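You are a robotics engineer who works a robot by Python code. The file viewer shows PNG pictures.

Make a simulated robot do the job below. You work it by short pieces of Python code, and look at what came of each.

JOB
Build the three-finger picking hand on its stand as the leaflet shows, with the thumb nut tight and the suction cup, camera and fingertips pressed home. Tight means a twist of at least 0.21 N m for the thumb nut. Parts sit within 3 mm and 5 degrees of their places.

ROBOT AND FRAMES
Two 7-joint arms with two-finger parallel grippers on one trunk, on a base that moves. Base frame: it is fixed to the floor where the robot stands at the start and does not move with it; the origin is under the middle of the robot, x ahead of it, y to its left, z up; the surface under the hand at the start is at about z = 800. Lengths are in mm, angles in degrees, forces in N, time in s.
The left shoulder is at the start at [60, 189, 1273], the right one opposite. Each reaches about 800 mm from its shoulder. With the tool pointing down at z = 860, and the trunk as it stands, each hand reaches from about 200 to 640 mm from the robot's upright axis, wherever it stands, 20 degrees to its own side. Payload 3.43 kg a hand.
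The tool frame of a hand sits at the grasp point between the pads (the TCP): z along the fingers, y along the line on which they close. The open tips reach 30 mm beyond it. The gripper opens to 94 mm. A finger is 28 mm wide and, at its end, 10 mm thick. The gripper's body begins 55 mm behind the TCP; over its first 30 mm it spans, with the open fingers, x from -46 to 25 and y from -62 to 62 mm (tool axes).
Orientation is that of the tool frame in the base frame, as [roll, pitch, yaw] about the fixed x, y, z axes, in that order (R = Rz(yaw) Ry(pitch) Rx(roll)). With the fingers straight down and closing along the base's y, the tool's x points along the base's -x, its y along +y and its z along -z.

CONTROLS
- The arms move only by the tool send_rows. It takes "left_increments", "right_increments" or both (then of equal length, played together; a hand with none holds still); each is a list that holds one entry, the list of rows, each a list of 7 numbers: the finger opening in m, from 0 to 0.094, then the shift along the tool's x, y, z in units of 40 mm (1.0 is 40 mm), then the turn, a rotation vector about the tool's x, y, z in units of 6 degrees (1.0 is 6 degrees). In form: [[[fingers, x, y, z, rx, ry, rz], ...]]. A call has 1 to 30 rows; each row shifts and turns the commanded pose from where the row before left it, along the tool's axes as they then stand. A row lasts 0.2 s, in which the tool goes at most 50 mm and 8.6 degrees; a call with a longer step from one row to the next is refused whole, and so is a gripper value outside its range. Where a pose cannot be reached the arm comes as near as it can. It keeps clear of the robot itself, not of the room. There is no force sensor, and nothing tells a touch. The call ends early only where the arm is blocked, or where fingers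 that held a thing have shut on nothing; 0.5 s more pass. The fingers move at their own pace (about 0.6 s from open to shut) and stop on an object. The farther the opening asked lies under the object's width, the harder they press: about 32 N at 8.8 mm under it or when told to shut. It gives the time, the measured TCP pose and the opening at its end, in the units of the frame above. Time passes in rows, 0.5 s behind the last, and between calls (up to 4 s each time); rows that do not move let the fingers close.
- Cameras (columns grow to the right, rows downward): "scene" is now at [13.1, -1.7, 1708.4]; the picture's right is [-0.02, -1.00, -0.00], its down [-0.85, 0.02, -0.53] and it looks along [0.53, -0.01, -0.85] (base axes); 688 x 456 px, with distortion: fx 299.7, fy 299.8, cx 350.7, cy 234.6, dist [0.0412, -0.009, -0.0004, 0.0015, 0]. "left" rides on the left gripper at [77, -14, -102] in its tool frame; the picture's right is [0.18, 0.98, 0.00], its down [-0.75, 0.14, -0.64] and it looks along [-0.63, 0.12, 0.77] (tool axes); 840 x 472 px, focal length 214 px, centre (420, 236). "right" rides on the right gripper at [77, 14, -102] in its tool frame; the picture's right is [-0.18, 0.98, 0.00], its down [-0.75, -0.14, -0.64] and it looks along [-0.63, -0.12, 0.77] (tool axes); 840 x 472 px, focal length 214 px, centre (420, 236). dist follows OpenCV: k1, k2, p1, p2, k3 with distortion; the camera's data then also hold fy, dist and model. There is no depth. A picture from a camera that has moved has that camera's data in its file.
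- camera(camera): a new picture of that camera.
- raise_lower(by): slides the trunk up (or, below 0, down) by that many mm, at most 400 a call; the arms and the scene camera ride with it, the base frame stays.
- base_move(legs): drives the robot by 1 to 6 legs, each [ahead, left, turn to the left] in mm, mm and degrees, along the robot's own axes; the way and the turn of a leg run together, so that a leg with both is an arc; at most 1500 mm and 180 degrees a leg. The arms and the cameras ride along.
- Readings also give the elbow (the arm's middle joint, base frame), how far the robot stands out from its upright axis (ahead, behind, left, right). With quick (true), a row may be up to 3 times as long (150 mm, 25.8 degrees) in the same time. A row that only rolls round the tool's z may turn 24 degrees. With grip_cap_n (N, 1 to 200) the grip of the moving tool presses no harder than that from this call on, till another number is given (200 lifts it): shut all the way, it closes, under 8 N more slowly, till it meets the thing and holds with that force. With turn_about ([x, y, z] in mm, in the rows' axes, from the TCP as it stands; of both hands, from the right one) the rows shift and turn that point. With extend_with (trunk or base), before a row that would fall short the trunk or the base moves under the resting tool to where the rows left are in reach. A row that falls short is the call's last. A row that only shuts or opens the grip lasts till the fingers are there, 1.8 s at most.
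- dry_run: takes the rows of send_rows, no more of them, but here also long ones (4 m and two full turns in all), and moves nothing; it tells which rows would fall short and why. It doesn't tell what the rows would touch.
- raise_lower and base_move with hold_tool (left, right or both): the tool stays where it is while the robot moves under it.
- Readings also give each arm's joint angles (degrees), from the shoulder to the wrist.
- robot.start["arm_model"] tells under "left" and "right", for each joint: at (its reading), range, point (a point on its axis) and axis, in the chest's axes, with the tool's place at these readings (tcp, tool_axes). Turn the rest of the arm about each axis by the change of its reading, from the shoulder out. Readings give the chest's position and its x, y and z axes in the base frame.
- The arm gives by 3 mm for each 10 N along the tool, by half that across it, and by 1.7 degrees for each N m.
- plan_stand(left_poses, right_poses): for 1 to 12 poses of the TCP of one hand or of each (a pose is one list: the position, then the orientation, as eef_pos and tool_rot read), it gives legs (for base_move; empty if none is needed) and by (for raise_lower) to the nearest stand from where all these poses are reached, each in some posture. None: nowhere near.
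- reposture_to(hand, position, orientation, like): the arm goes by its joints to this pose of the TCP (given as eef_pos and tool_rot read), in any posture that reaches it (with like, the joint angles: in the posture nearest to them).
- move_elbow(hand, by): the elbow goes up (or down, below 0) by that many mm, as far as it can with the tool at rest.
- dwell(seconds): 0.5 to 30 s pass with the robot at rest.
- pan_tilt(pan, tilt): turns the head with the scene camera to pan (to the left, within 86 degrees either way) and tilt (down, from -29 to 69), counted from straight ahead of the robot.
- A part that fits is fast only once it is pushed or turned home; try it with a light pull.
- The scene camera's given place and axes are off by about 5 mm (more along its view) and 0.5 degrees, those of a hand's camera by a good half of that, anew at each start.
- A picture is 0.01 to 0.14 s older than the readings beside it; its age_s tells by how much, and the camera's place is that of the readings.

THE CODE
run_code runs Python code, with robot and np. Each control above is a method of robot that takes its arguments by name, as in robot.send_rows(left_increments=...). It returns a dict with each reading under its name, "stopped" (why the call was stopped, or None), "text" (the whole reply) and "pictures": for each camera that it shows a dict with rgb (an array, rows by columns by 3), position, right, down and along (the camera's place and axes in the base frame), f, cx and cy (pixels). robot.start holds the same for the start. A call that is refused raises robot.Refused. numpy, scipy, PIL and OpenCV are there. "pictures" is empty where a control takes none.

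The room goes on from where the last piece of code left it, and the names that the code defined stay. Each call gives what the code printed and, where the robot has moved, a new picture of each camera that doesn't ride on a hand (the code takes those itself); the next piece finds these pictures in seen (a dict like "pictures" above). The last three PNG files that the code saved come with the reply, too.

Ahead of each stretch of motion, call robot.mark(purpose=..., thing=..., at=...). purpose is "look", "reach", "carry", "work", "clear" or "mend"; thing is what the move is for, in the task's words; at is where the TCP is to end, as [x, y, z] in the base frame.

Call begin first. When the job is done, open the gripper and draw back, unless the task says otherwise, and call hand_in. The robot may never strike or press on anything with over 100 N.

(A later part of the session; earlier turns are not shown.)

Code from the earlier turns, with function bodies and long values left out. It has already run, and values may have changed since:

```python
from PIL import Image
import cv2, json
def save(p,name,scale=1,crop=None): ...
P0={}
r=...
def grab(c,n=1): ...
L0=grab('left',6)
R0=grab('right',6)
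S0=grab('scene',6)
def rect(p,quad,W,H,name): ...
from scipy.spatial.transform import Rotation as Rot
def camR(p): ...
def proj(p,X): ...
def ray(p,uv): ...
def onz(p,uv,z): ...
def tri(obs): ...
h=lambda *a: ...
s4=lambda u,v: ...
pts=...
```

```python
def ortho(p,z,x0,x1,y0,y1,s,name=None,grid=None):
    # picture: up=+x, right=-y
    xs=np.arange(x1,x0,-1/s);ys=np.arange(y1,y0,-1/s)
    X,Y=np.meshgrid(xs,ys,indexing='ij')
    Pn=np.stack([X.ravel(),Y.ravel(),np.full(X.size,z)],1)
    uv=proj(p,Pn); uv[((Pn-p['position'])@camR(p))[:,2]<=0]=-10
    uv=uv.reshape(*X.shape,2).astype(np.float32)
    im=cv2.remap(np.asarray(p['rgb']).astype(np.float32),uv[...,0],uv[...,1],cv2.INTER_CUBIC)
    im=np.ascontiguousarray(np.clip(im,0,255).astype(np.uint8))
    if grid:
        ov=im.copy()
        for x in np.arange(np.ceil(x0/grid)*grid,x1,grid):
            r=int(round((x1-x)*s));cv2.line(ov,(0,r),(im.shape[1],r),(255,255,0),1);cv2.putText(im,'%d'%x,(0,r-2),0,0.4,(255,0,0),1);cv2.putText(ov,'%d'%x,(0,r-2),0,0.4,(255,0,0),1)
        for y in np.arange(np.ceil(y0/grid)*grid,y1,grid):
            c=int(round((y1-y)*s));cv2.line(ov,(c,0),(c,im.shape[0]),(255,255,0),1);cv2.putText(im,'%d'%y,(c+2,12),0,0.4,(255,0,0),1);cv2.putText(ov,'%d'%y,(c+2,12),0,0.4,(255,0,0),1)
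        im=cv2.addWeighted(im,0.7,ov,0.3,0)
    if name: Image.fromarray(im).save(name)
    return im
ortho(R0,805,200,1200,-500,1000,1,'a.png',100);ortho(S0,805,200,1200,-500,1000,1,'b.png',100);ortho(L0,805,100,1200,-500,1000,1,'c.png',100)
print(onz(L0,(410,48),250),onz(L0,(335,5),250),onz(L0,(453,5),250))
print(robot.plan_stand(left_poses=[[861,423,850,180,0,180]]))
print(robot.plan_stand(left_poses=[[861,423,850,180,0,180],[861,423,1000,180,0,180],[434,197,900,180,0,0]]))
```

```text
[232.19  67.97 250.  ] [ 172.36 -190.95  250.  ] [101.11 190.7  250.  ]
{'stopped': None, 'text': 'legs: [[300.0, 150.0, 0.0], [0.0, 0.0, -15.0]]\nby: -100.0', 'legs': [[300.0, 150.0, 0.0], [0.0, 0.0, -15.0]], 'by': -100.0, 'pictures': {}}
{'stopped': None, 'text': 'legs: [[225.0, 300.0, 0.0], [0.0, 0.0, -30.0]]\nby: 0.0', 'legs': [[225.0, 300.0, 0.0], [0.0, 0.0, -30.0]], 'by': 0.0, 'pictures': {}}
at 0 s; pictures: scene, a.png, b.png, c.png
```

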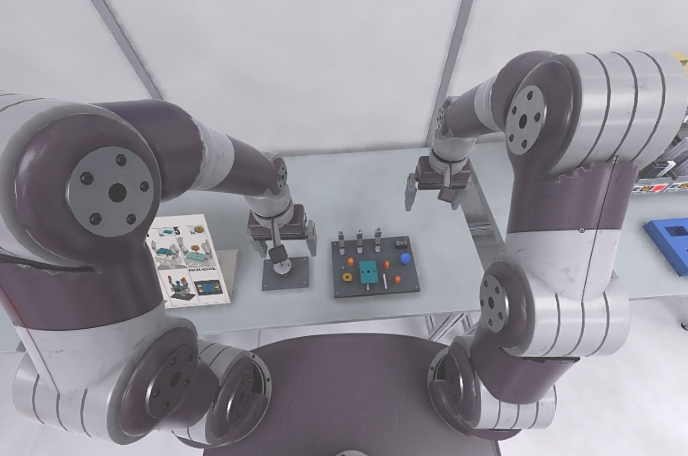

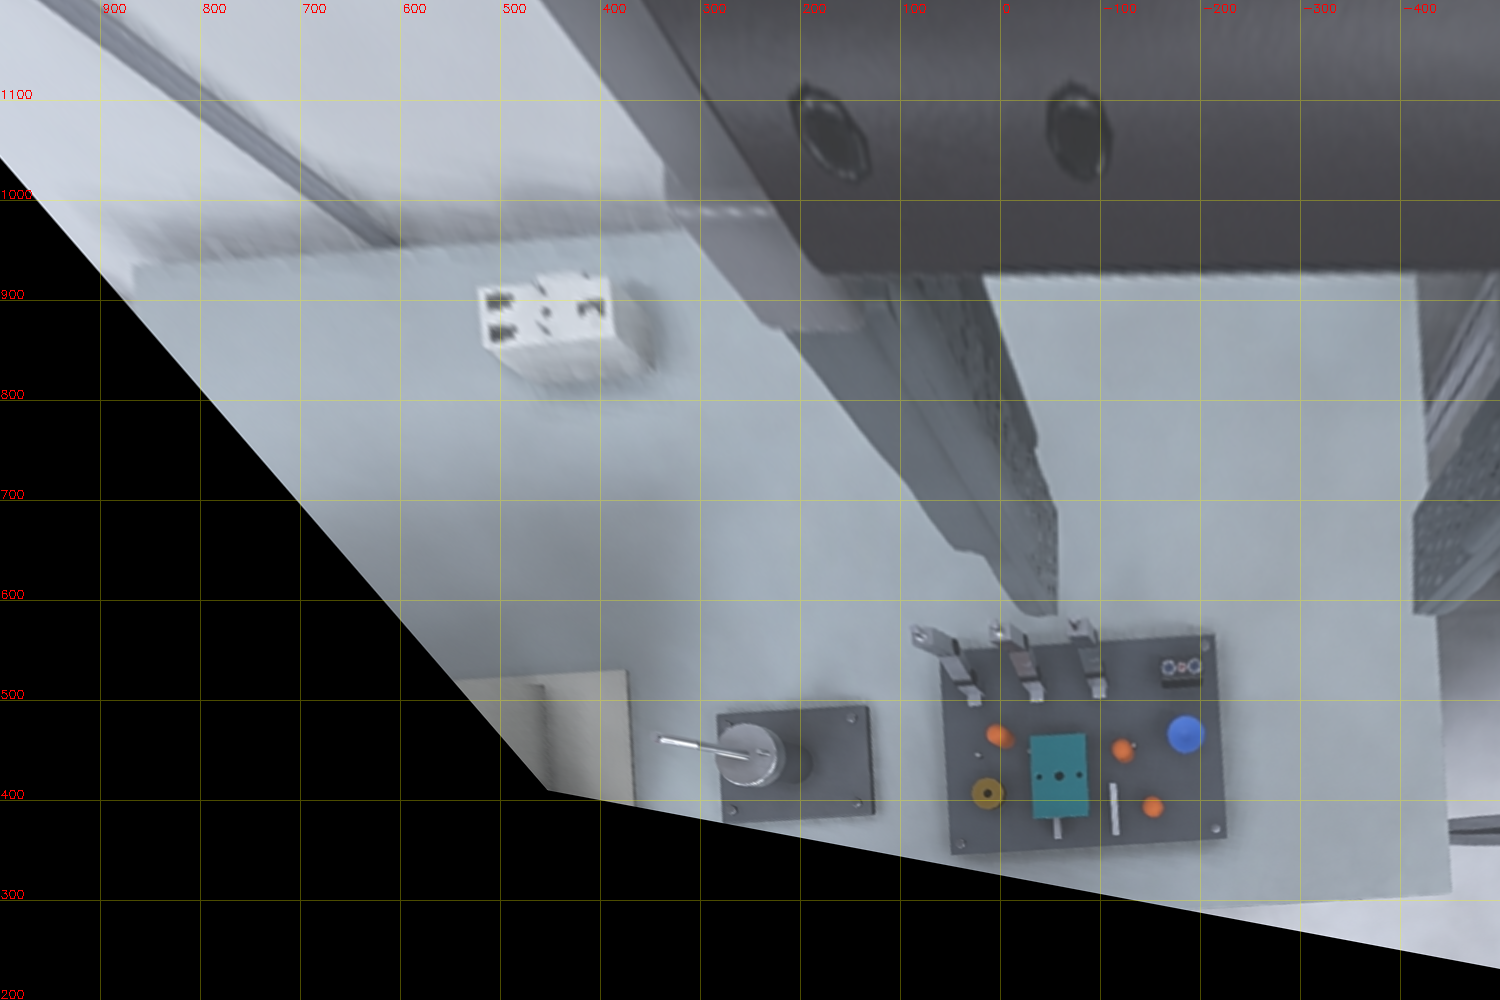

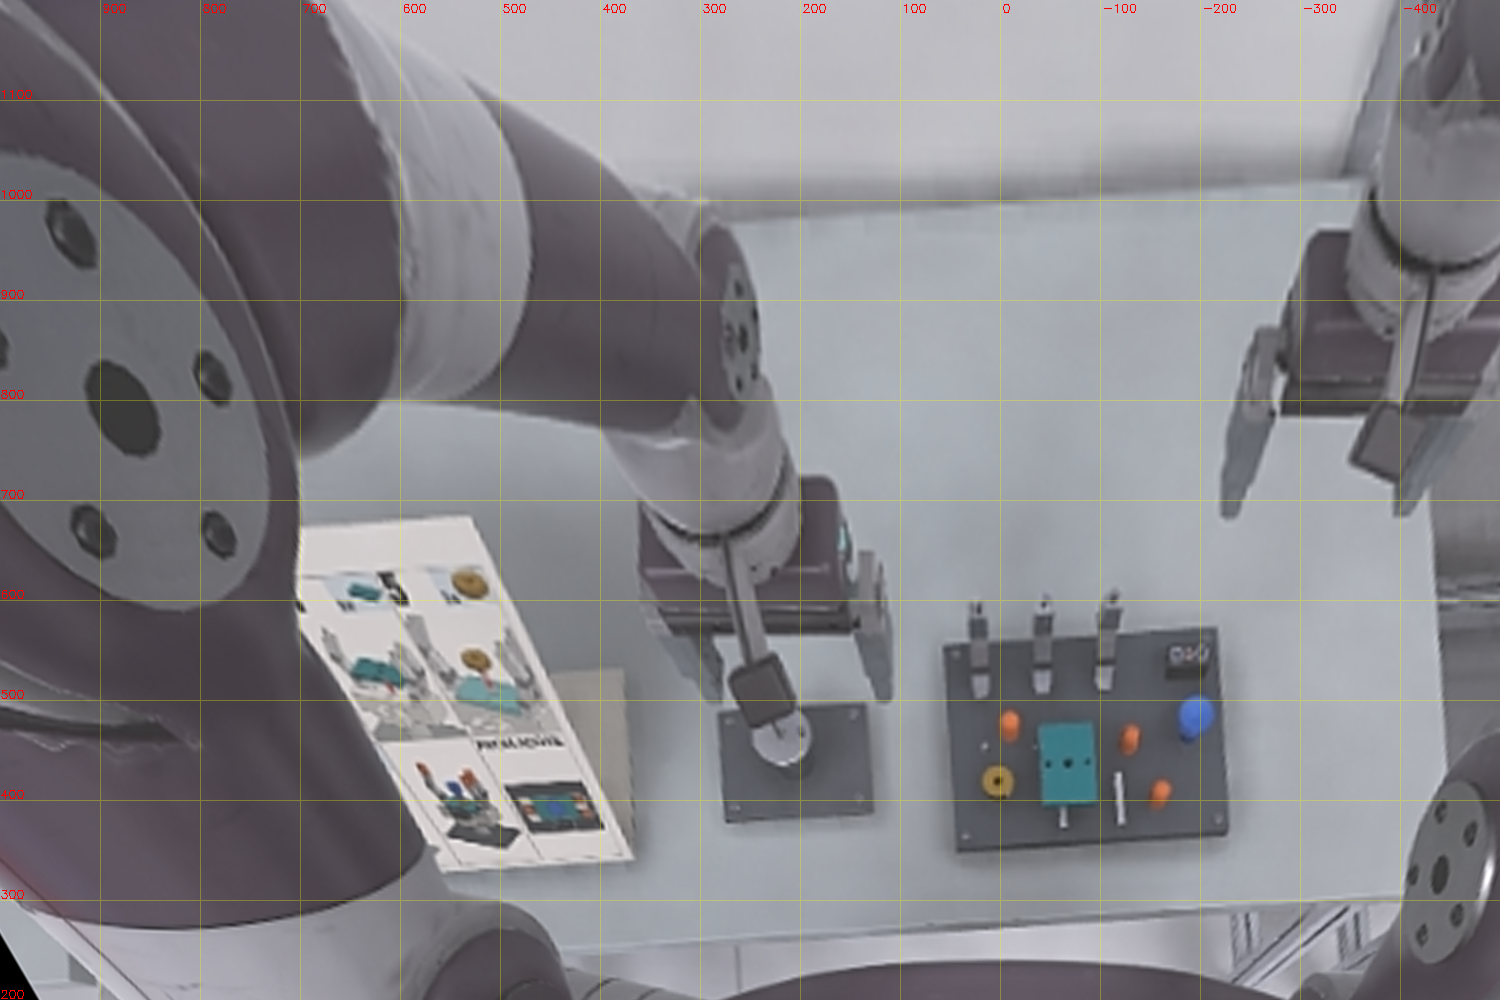

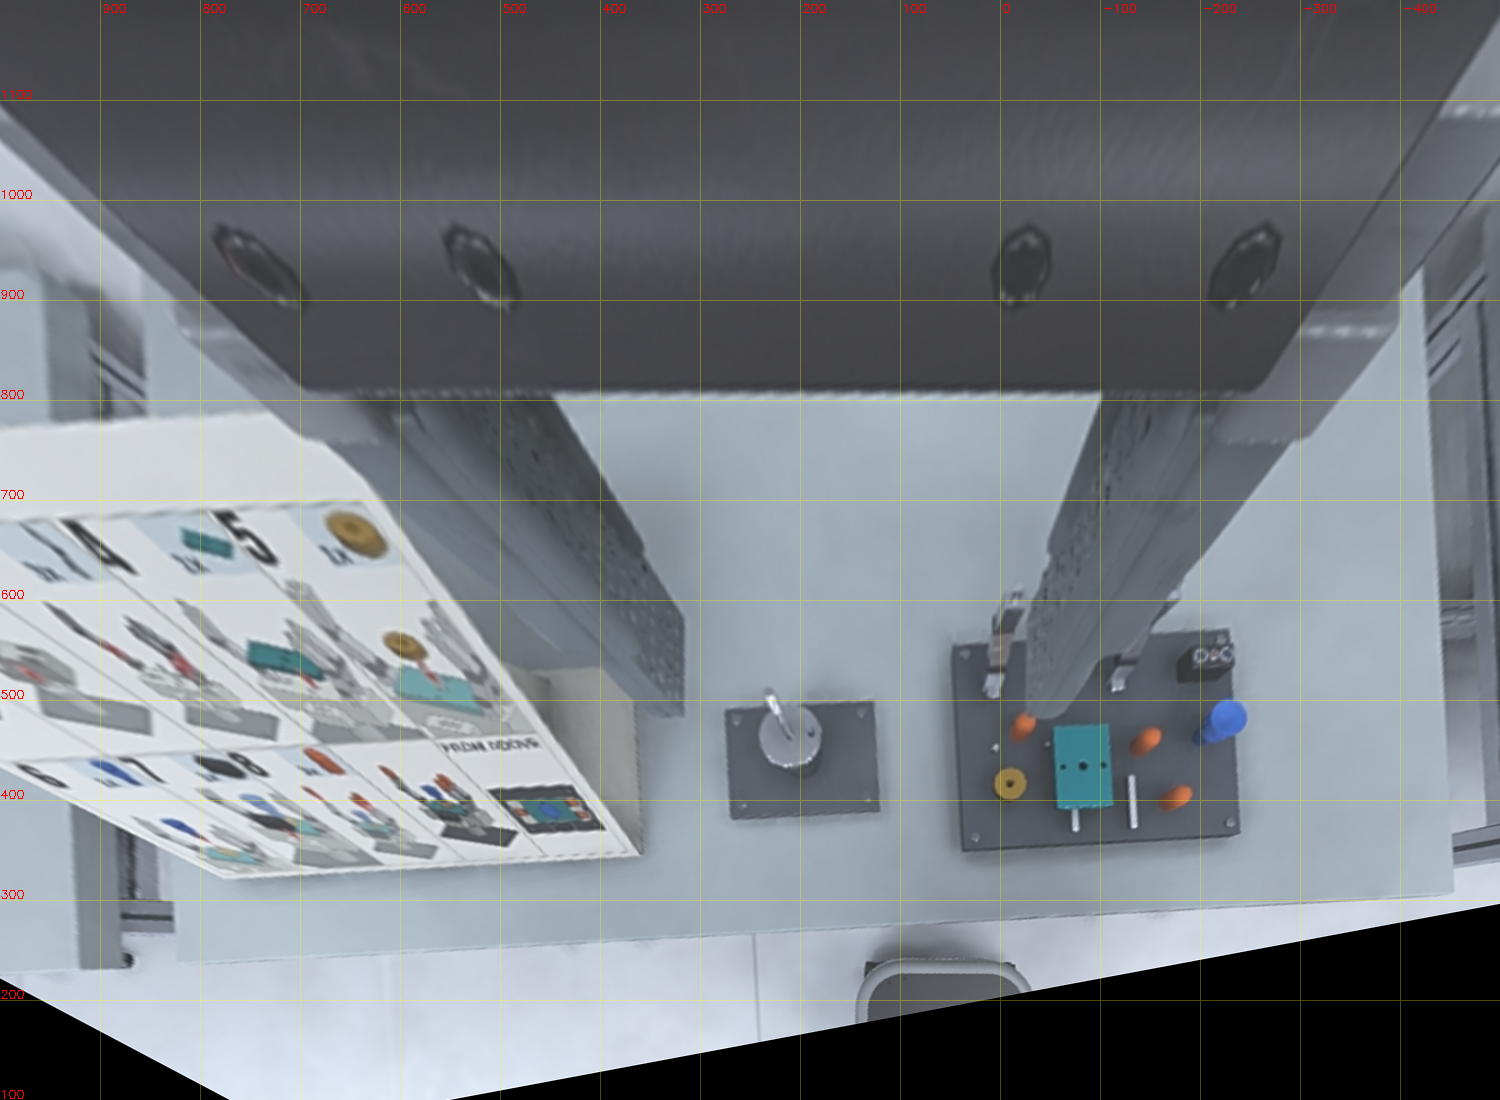

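```python
def RPY(r): return Rot.from_euler('xyz',r,degrees=True).as_matrix()
def DN(yaw): return RPY([180,0,yaw])
def eul(R): return Rot.from_matrix(R).as_euler('xyz',degrees=True)
cmd={s:[np.array(robot.start[s+'_eef_pos'],float),DN(180)] for s in ['left','right']}
grip={'left':94.,'right':94.}
last=robot.start; LOG=[]
def path(hand,wps,v=40,w=8,ease=True,n=None,blend=0):
    # wps: list of (pos,R,grip); returns list of poses
    P=[cmd[hand][0]]+[np.array(a[0],float) for a in wps]; Rs=[cmd[hand][1]];G=[grip[hand]]
    for a in wps:
        Rs.append(a[1] if len(a)>1 and a[1] is not None else Rs[-1]); G.append(a[2] if len(a)>2 and a[2] is not None else G[-1])
    rv=[Rot.from_matrix(Rs[i].T@Rs[i+1]).as_rotvec() for i in range(len(wps))]
    c=np.array([max(np.linalg.norm(P[i+1]-P[i])/(wps[i][3] if len(wps[i])>3 else v),np.degrees(np.linalg.norm(rv[i]))/w,1e-3) for i in range(len(wps))])
    C=np.r_[0,np.cumsum(c)]
    def prof(k):
        s=np.ones(k)
        if ease and k>2: s[0]=s[-1]=0.45
        if ease and k>5: s[1]=s[-2]=0.85
        return s
    k=1
    while prof(k).sum()<C[-1]-1e-9:k+=1
    if n: k=max(k,n)
    s=np.cumsum(prof(k));s*=C[-1]/s[-1]
    out=[]
    for t in s:
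        i=min(np.searchsorted(C,t-1e-9)-1,len(wps)-1);i=max(i,0);f=min((t-C[i])/c[i],1)
        out.append((P[i]+f*(P[i+1]-P[i]),Rs[i]@Rot.from_rotvec(rv[i]*f).as_matrix(),G[i+1]))
    return out
def torows(hand,poses):
    p,R=cmd[hand];rows=[]
    for q,S,g in poses:
        rows.append([float(g)/1000]+list(map(float,R.T@(q-p)/40))+list(map(float,np.degrees(Rot.from_matrix(R.T@S).as_rotvec())/6)))
        p,R=q,S
    return rows
def rep(r,hand):
    p=np.array(r[hand+'_eef_pos']);R=RPY(r[hand+'_tool_rot'])
    print(hand,'t',r['t'],'pos',p,'rot',r[hand+'_tool_rot'],'w',r[hand+'_gripper_width'],'| read-cmd',p-cmd[hand][0],np.degrees(Rot.from_matrix(R@cmd[hand][1].T).as_rotvec()),'stopped',r['stopped'])
def play(d,**kw):
    global last
    n=len(next(iter(d.values())))
    for i in range(0,n,30):
        a={h_+'_increments':[torows(h_,ps[i:i+30])] for h_,ps in d.items()}
        r=robot.send_rows(**a,**kw);last=r
        for h_,ps in d.items():
            q=ps[i:i+30][-1];cmd[h_]=[q[0].copy(),q[1].copy()];grip[h_]=q[2];rep(r,h_)
            LOG.append((h_,q,r[h_+'_eef_pos'],r[h_+'_tool_rot']))
        if r['stopped']: print(r['text']); raise RuntimeError('stopped')
    return r
def go(hand,wps,v=40,w=8,n=None,**kw): return play({hand:path(hand,wps,v,w,n=n)},**kw)
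def dry(hand,wps):
    r=robot.dry_run(**{hand+'_increments':[torows(hand,[(np.array(a[0],float),a[1],grip[hand]) for a in wps])]});print(r['text'])
def mark(p,t,at): robot.mark(purpose=p,thing=t,at=[float(round(x,1)) for x in at])
MOUNT={}
for s,p in [('left',L0),('right',R0)]:
    R=RPY(robot.start[s+'_tool_rot']);MOUNT[s]=(R.T@(p['position']-robot.start[s+'_eef_pos']),R.T@camR(p));print(MOUNT[s][0],MOUNT[s][1].T.round(4).tolist())
def vcam(hand,pos,R):
    M=R@MOUNT[hand][1];return dict(position=np.array(pos)+R@MOUNT[hand][0],right=M[:,0],down=M[:,1],along=M[:,2],f=214.,cx=420.,cy=236.)
BL=onz(L0,(704,168),812);BR=onz(L0,(529.5,143),812);TR=np.array([490,372,1067.]);print(BL,BR)
lp=lambda a,b:BL+a*(BR-BL)+b*(TR-BR)
print(proj(L0,[lp(0,1),lp(.11,.69)]))
res=[]
for x in range(240,400,30):
  for y in range(350,620,40):
    for z in range(1020,1200,30):
      for yaw in range(180,280,15):
        if x>lp(.5,min(1,(z-30-812)/255))[0]-130 and z<1130: continue
        c=vcam('left',[x,y,z],DN(yaw));u=proj(c,[lp(.11,.69),lp(.12,.69),lp(.11,.70),lp(.3,.69),lp(.5,.69)])
        ok=all((5<a<835 and 5<b<465 and (a<215 or a>585 or b<165 or (350<a<470 and b<255))) for a,b in u[[0,3,4]])
        J=np.array([(u[1]-u[0])/4.2,(u[2]-u[0])/2.95]);sv=np.linalg.svd(J)[1]
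        if ok:res.append((sv[1],sv[0],x,y,z,yaw,*u[0]))
res=np.array(sorted(res,reverse=True))
for ym in (400,480,520,600): print(res[res[:,3]<=ym][:4]); print(res[(res[:,3]<=ym)&(res[:,5]>=255)][:2])
u=proj(L0,[lp(.11,.69),lp(.12,.69),lp(.11,.70)]);print(np.linalg.svd(np.array([(u[1]-u[0])/4.2,(u[2]-u[0])/2.95]))[1])
```

```text
[  78.5   -15.52 -103.13] [[0.1834, 0.983, 0.0008], [-0.7544, 0.1413, -0.641], [-0.6302, 0.117, 0.7675]]
[  75.58   14.52 -100.79] [[-0.1843, 0.9829, -0.0012], [-0.7526, -0.1419, -0.6431], [-0.6322, -0.1176, 0.7658]]
[321.34 769.15 812.  ] [343.6  356.85 812.  ]
[[773.58 305.79]
 [727.7  253.59]]
[]
[]
[]
[]
[]
[]
[[   0.46    0.57  300.    590.   1170.    195.    463.31  243.2 ]
 [   0.45    0.61  330.    590.   1140.    210.    449.66  251.23]
 [   0.45    0.54  270.    590.   1170.    195.    454.49  254.01]
 [   0.45    0.64  360.    590.   1140.    210.    463.26  240.85]]
[[   0.4     0.63  330.    590.   1140.    255.    368.81  244.59]
 [   0.37    0.59  330.    590.   1170.    255.    372.03  232.84]]
[0.64 0.34]
at 0 s; pictures: none, as the robot has not moved
```

```python
SH=[]  # all shots
def shot(hand,tag,n=4):
    p=grab(hand,n);p['tag']=tag;p['hand']=hand
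    if hand!='scene':
        p['tcp']=np.array(last[hand+'_eef_pos']);p['R']=RPY(last[hand+'_tool_rot']);p['cmd']=(cmd[hand][0].copy(),cmd[hand][1].copy());p['w']=last[hand+'_gripper_width']
    SH.append(p);return p
for p,s,t in [(L0,'left','L0'),(R0,'right','R0')]:
    p.update(tag=t,hand=s,tcp=np.array(last[s+'_eef_pos']),R=RPY(last[s+'_tool_rot']),cmd=(cmd[s][0].copy(),cmd[s][1].copy()),w=94);SH.append(p)
w=[([400,200,1175],DN(272))]
dry('left',w)
mark('reach','palm',w[0][0])
r=go('left',w)
print(r['text'])
L1=shot('left','L1');save(L1,'l.png',2)
print(L1['R'].T@(L1['position']-L1['tcp']))
```

```text
every row is in reach
left t 3.1 pos [ 398.9  200.8 1175.2] rot [179.9, 0.0, -87.9] w 94.0 | read-cmd [-1.1  0.8  0.2] [-0.   0.1  0.1] stopped None
t: 3.1
left_eef_pos: [398.9, 200.8, 1175.2]
left_tool_rot: [179.9, 0.0, -87.9]
left_gripper_width: 94.0
left_joint angles: [2.0, 10.0, 15.8, 111.6, 0.1, 42.7, 90.1]
left_elbow: [188.6, 193.4, 1557.0]
right_eef_pos: [434.6, -194.4, 1180.6]
right_tool_rot: [-179.9, -0.1, 180.0]
right_gripper_width: 94.1
right_joint angles: [0.9, 17.5, 11.1, 104.7, 0.0, 46.7, -0.9]
right_elbow: [214.0, -190.4, 1544.6]
left joints allow a turn about the tool's z of: [260.0, -80.0]
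trunk travel left (down, up): [-845.0, 145.0]
robot x, y, heading: [-0.9, -0.3, -0.2]
stands out: [483.0, 230.0, 257.0, 256.0]
chest position: [2.0, 0.1, 1272.6]
chest axes: [[1.0, 0.0, -0.0015], [0.0, 1.0, 0.0], [0.0015, 0.0, 1.0]]
head pan, tilt: [-1.2, 57.8]
[  78.28  -14.26 -102.93]
at 3 s; pictures: scene, l.png
```

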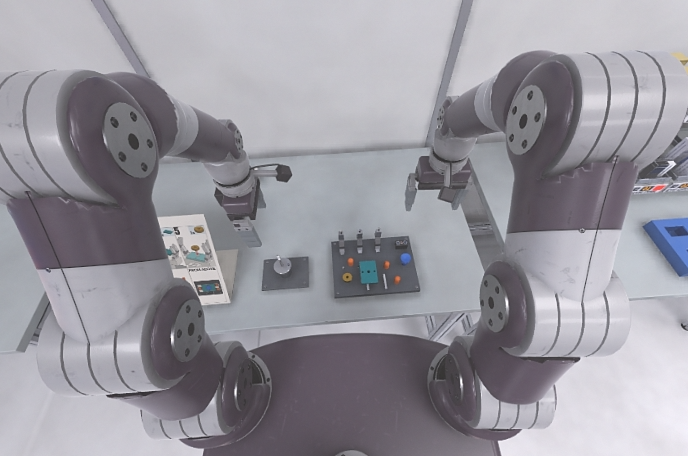

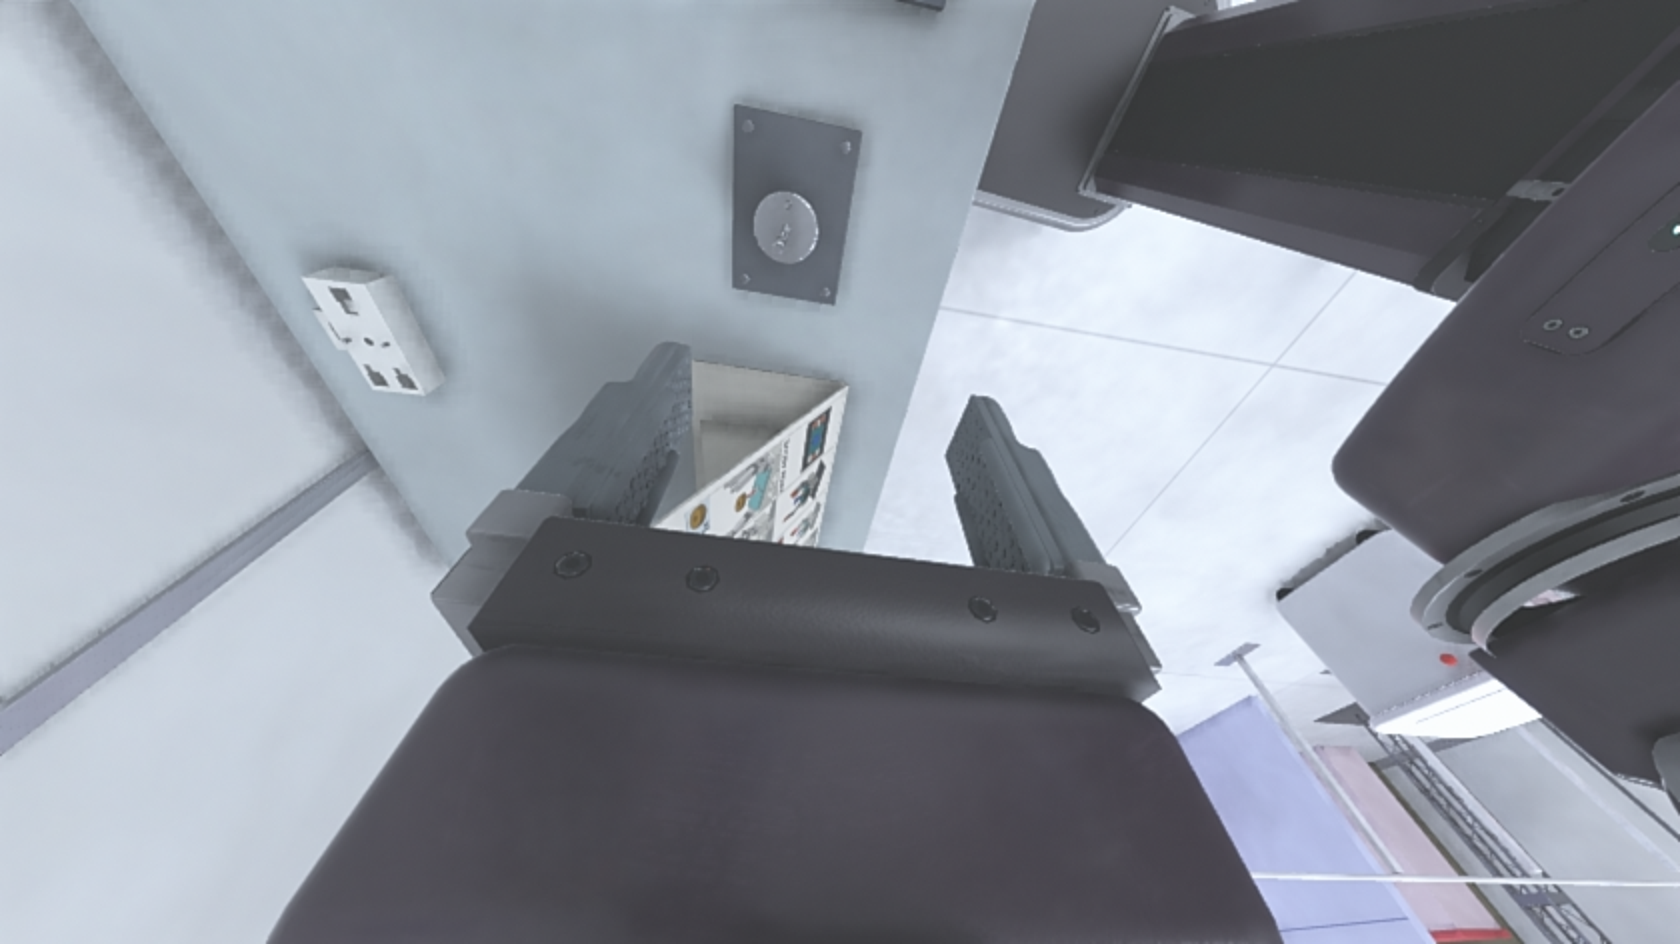

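```python
for z in (200,250,300,350,400): print(z,onz(L1,h(1092,186),z),onz(L1,h(1172,22),z),onz(L1,h(1080,231),z),onz(L1,h(975,203),z))
def onpl(p,uv,ax,val):
    d=ray(p,uv);o=np.asarray(p['position'],float);return o+d*(val-o[ax])/d[ax]
for x in (-60,-90,-120): print(x,onpl(L1,h(1418,288),0,x),onpl(L1,h(1092,186),0,x),onpl(L1,h(1530,190),0,x))
for x in (110,130): print('chest',onpl(L1,h(1335,465),0,x),onpl(L1,h(1470,290),0,x),onpl(L1,h(1670,90),0,x))
c7=lambda u,v:np.array([580+u/7-.5,v/7-.5])
for a,b in [(h(304,276),c7(413,1743)),(h(366,283),c7(457,1643)),(h(424,396),c7(840,1577)),(h(373,390),c7(775,1683))]: print(tri([(L1,a),(R0,b)]))
save(L1,'a.png',12,(140,120,240,210));save(L1,'b.png',10,(350,40,450,160))
```

```text
200 [-129.05  118.79  200.  ] [-124.08 -125.99  200.  ] [-152.49  199.68  200.  ] [ 98.74 201.83 200.  ]
250 [-103.76  118.99  250.  ] [ -99.02 -114.44  250.  ] [-126.11  196.13  250.  ] [113.46 198.18 250.  ]
300 [-78.48 119.19 300.  ] [ -73.97 -102.89  300.  ] [-99.74 192.58 300.  ] [128.19 194.53 300.  ]
350 [-53.19 119.39 350.  ] [-48.91 -91.33 350.  ] [-73.37 189.02 350.  ] [142.91 190.88 350.  ]
400 [-27.9  119.59 400.  ] [-23.85 -79.78 400.  ] [-46.99 185.47 400.  ] [157.63 187.23 400.  ]
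-60 [-60.   124.81 920.79] [-60.   119.33 336.53] [-60.    56.52 925.52]
-90 [-90.   124.91 898.28] [-90.   119.1  277.21] [-90.    52.32 903.31]
-120 [-120.    125.02  875.77] [-120.    118.86  217.9 ] [-120.     48.13  881.09]
chest [ 110.    209.37 1090.75] [ 110.    119.36 1067.18] [ 110.     46.45 1060.74]
chest [ 130.    203.74 1102.98] [ 130.    119.6  1080.96] [ 130.     51.46 1074.93]
(array([886.55, 352.78, 840.18]), [array([3.2, 0.1]), array([0.2, 1.4])])
(array([834.98, 348.73, 836.94]), [array([2.9, 0.2]), array([0.1, 1.5])])
(array([828.58, 476.27, 835.43]), [array([ 2.8, -0.2]), array([0.1, 1.8])])
(array([875.55, 474.73, 842.25]), [array([ 2.9, -0.2]), array([0.2, 1.7])])
at 3 s; pictures: a.png, b.png
```

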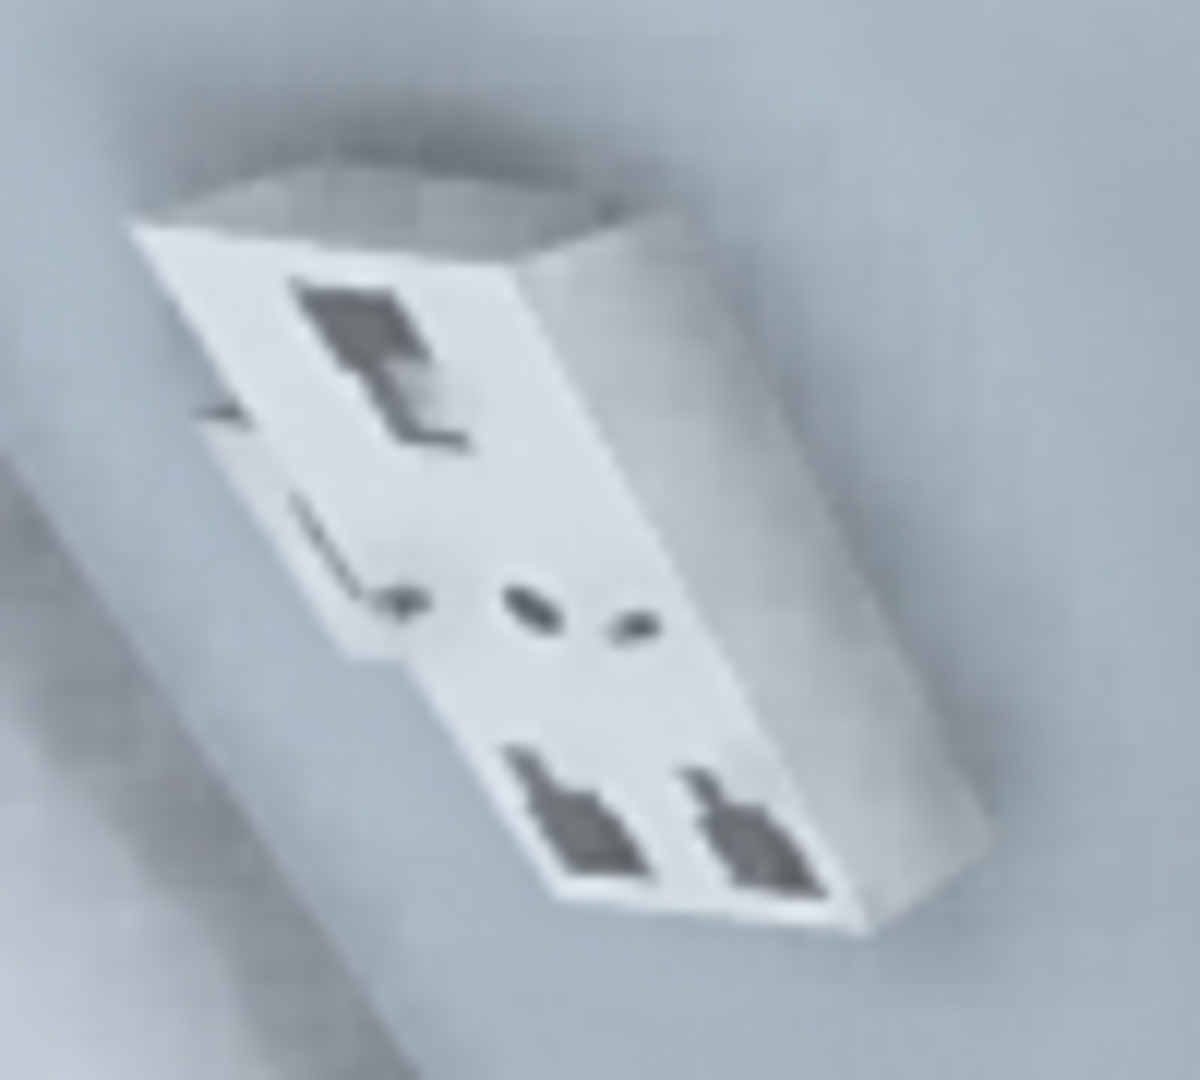

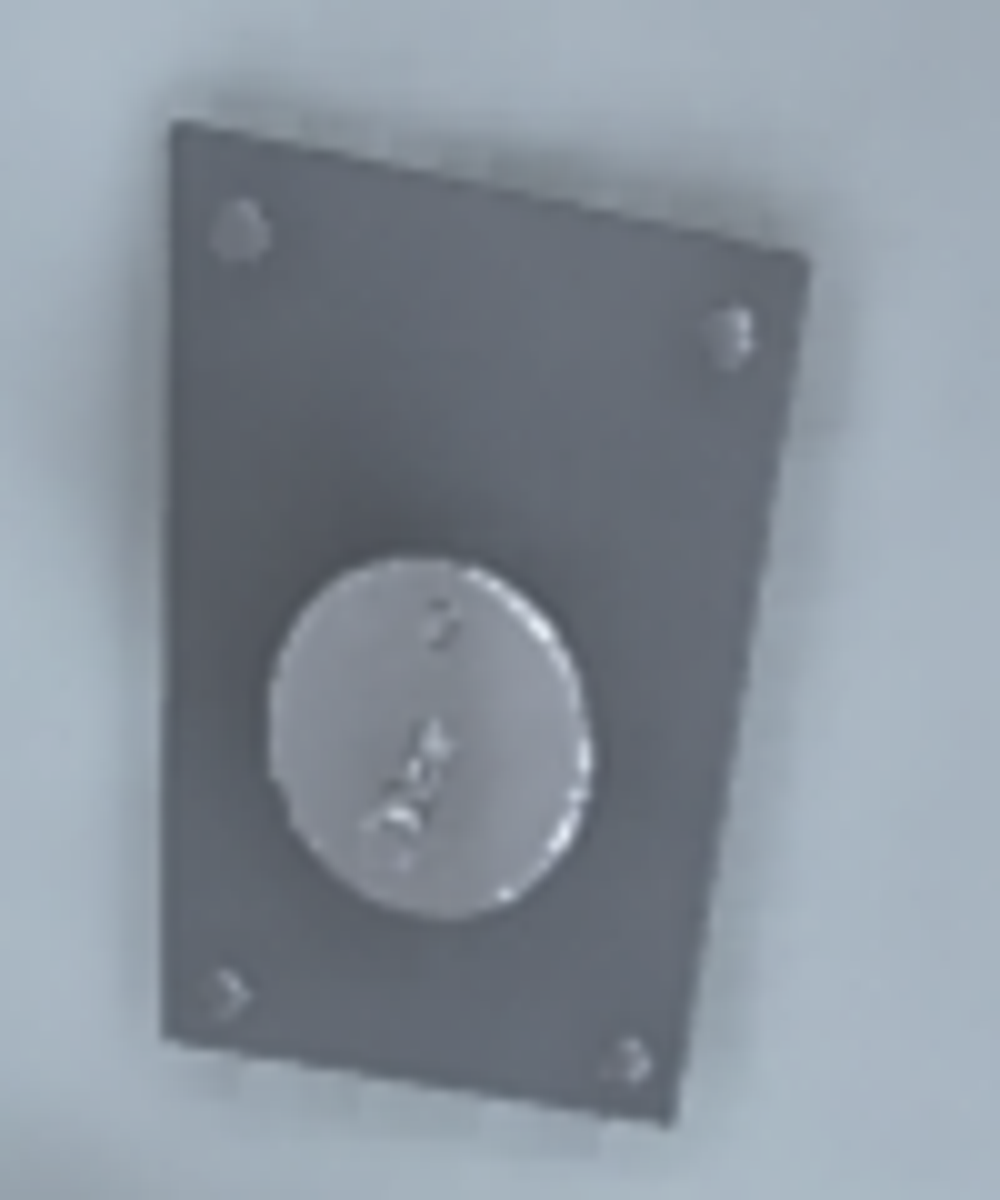

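```python
def basemove(legs):
    global last
    r=robot.base_move(legs=legs);last=r;print(r['text'])
    for s in cmd:
        cmd[s]=[np.array(r[s+'_eef_pos'],float),DN(r[s+'_tool_rot'][2])]
    return r
mark('reach','palm',[700,270,1175])
r=basemove([[300,70,0]])
L2=shot('left','L2');save(L2,'l.png',2)
R1=shot('right','R1');save(R1,'r.png',2)
```

```text
t: 5.8
left_eef_pos: [696.6, 272.4, 1174.7]
left_tool_rot: [179.9, 0.0, -87.7]
left_gripper_width: 94.0
left_joint angles: [2.0, 10.1, 15.8, 111.6, 0.0, 42.5, 89.9]
left_elbow: [484.7, 263.4, 1560.4]
right_eef_pos: [736.3, -121.5, 1180.1]
right_tool_rot: [-179.9, -0.2, -179.7]
right_gripper_width: 94.1
right_joint angles: [0.8, 17.4, 11.1, 104.9, 0.0, 46.6, -0.8]
right_elbow: [513.1, -120.0, 1544.7]
trunk travel left (down, up): [-845.0, 145.0]
robot x, y, heading: [297.9, 69.5, -0.0]
stands out: [482.0, 245.0, 257.0, 256.0]
chest position: [301.5, 70.7, 1272.7]
chest axes: [[1.0, 0.0053, -0.0019], [-0.0053, 1.0, -0.0001], [0.0019, 0.0001, 1.0]]
head pan, tilt: [-1.2, 57.8]
at 6 s; pictures: scene, l.png, r.png
```

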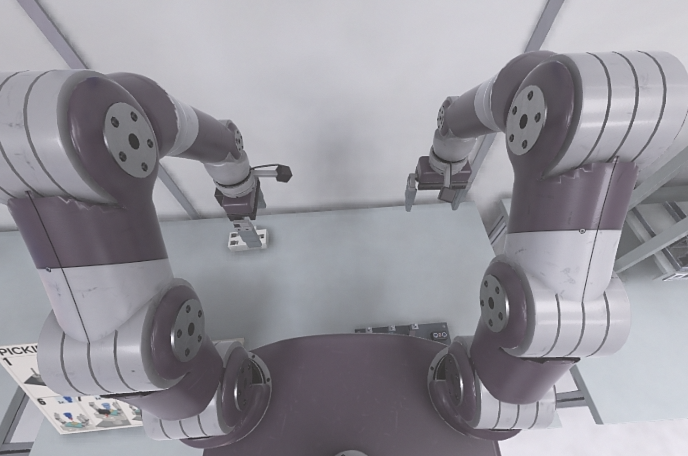

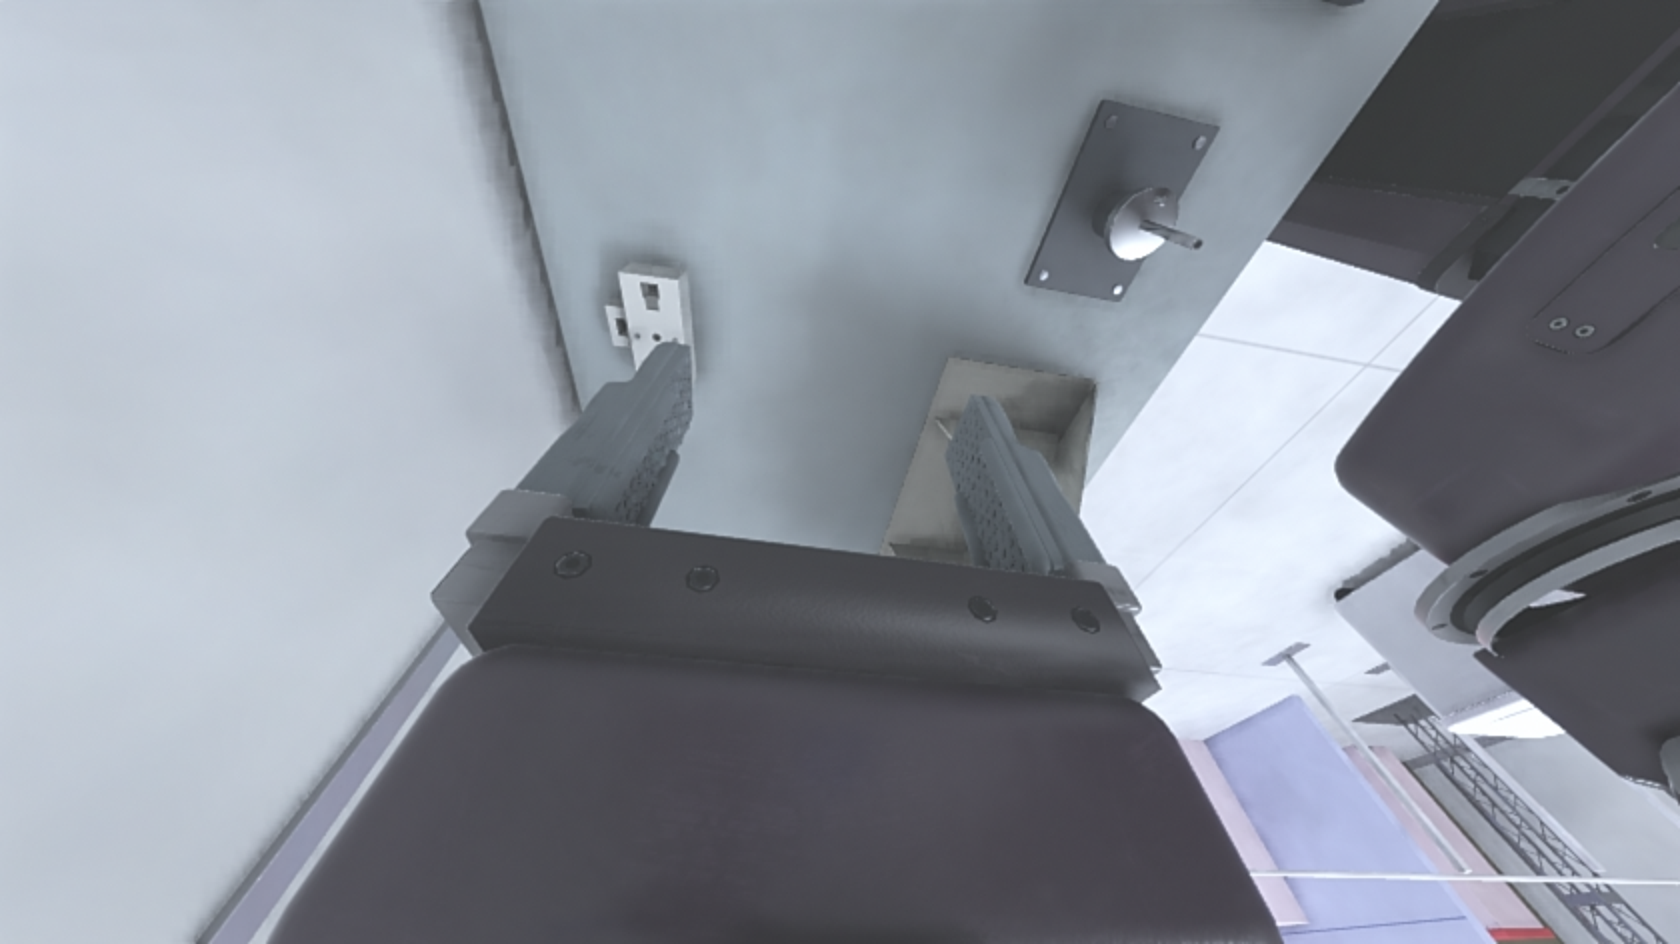

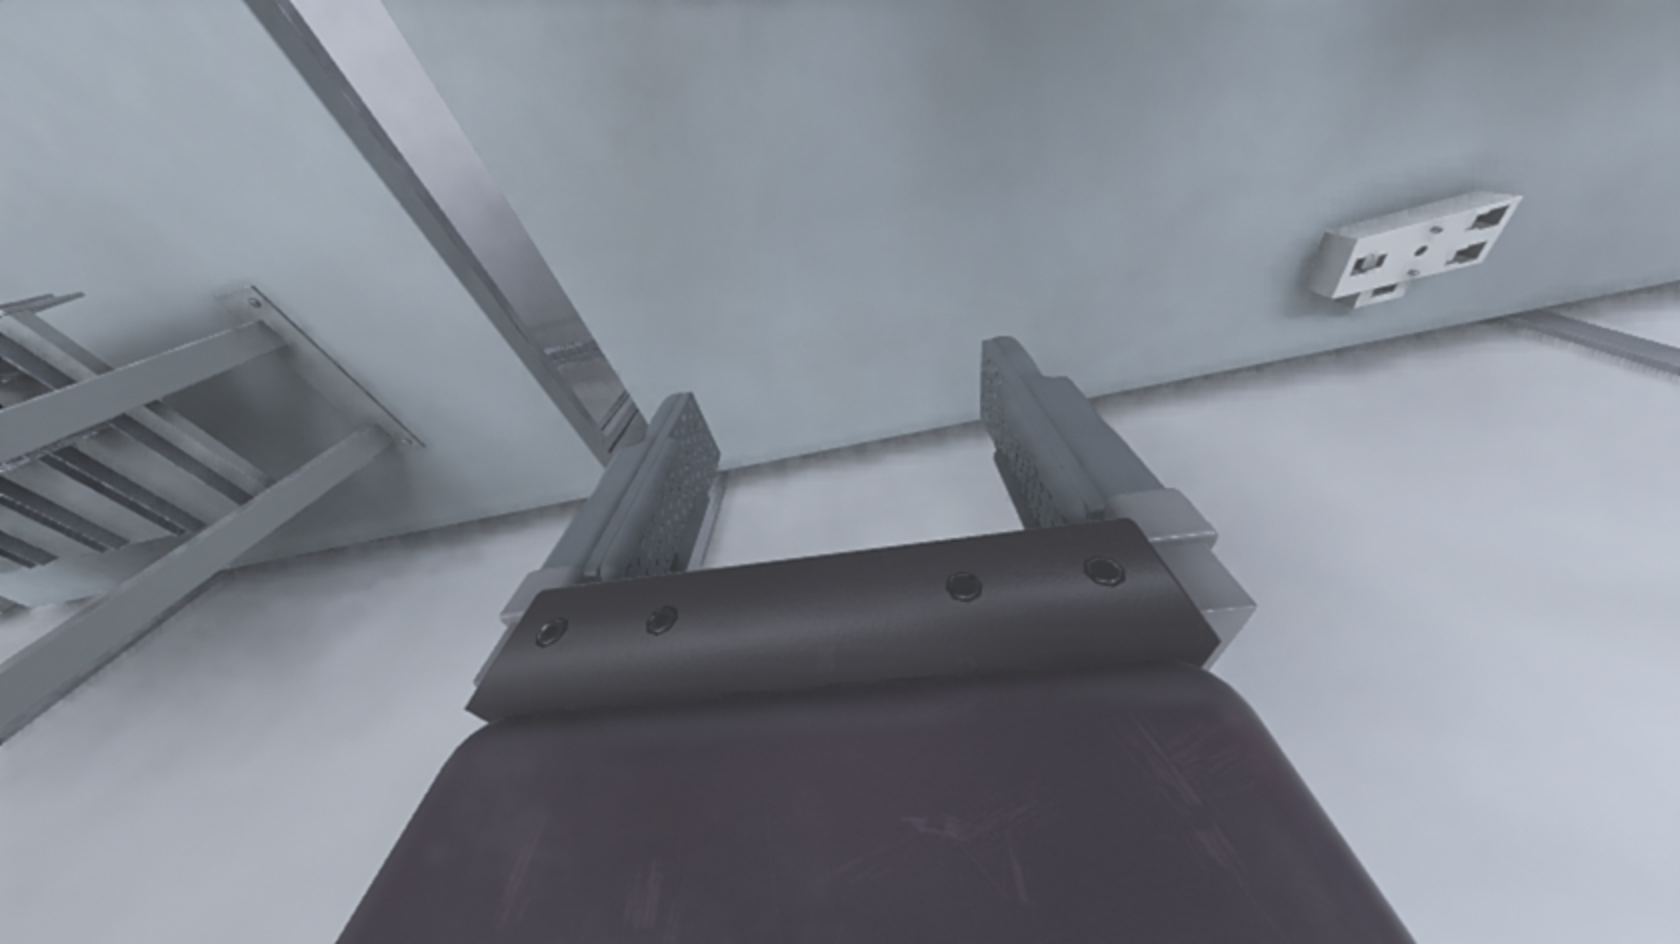

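```python
print(tri([(L2,h(657,337)),(R1,h(1421,251)),(L1,h(368,342)),(R0,c7(615,1665))]))
print(tri([(L2,h(657,337)),(L1,h(368,342))]))
print('wall',onz(L2,h(545,300),810))
w=[([856,413,950],DN(272.5))]
dry('left',w+[([866,413,840],DN(272.5))])
mark('reach','palm',w[0][0])
r=go('left',w);print(r['left_joint angles'],r['chest position'])
L3=shot('left','L3');save(L3,'l.png',2);save(L3,'a.png',8,(320,100,500,270))
```

```text
(array([859.39, 415.66, 836.93]), [array([2.3, 0.1]), array([-1. ,  3.1]), array([3.5, 0. ]), array([0.3, 1.6])])
(array([862.9 , 414.74, 840.63]), [array([0., 0.]), array([-0., -0.])])
wall [987.45 414.31 810.  ]
every row is in reach
left t 8.3 pos [854.1 413.3 952.6] rot [179.8, -0.1, -87.7] w 94.0 | read-cmd [-1.9  0.3  2.6] [-0.11  0.2  -0.2 ] stopped None
[16.9, 67.1, 10.7, 59.6, 0.1, 42.7, 74.9] [302.4, 70.2, 1272.8]
at 8 s; pictures: scene, l.png, a.png
```

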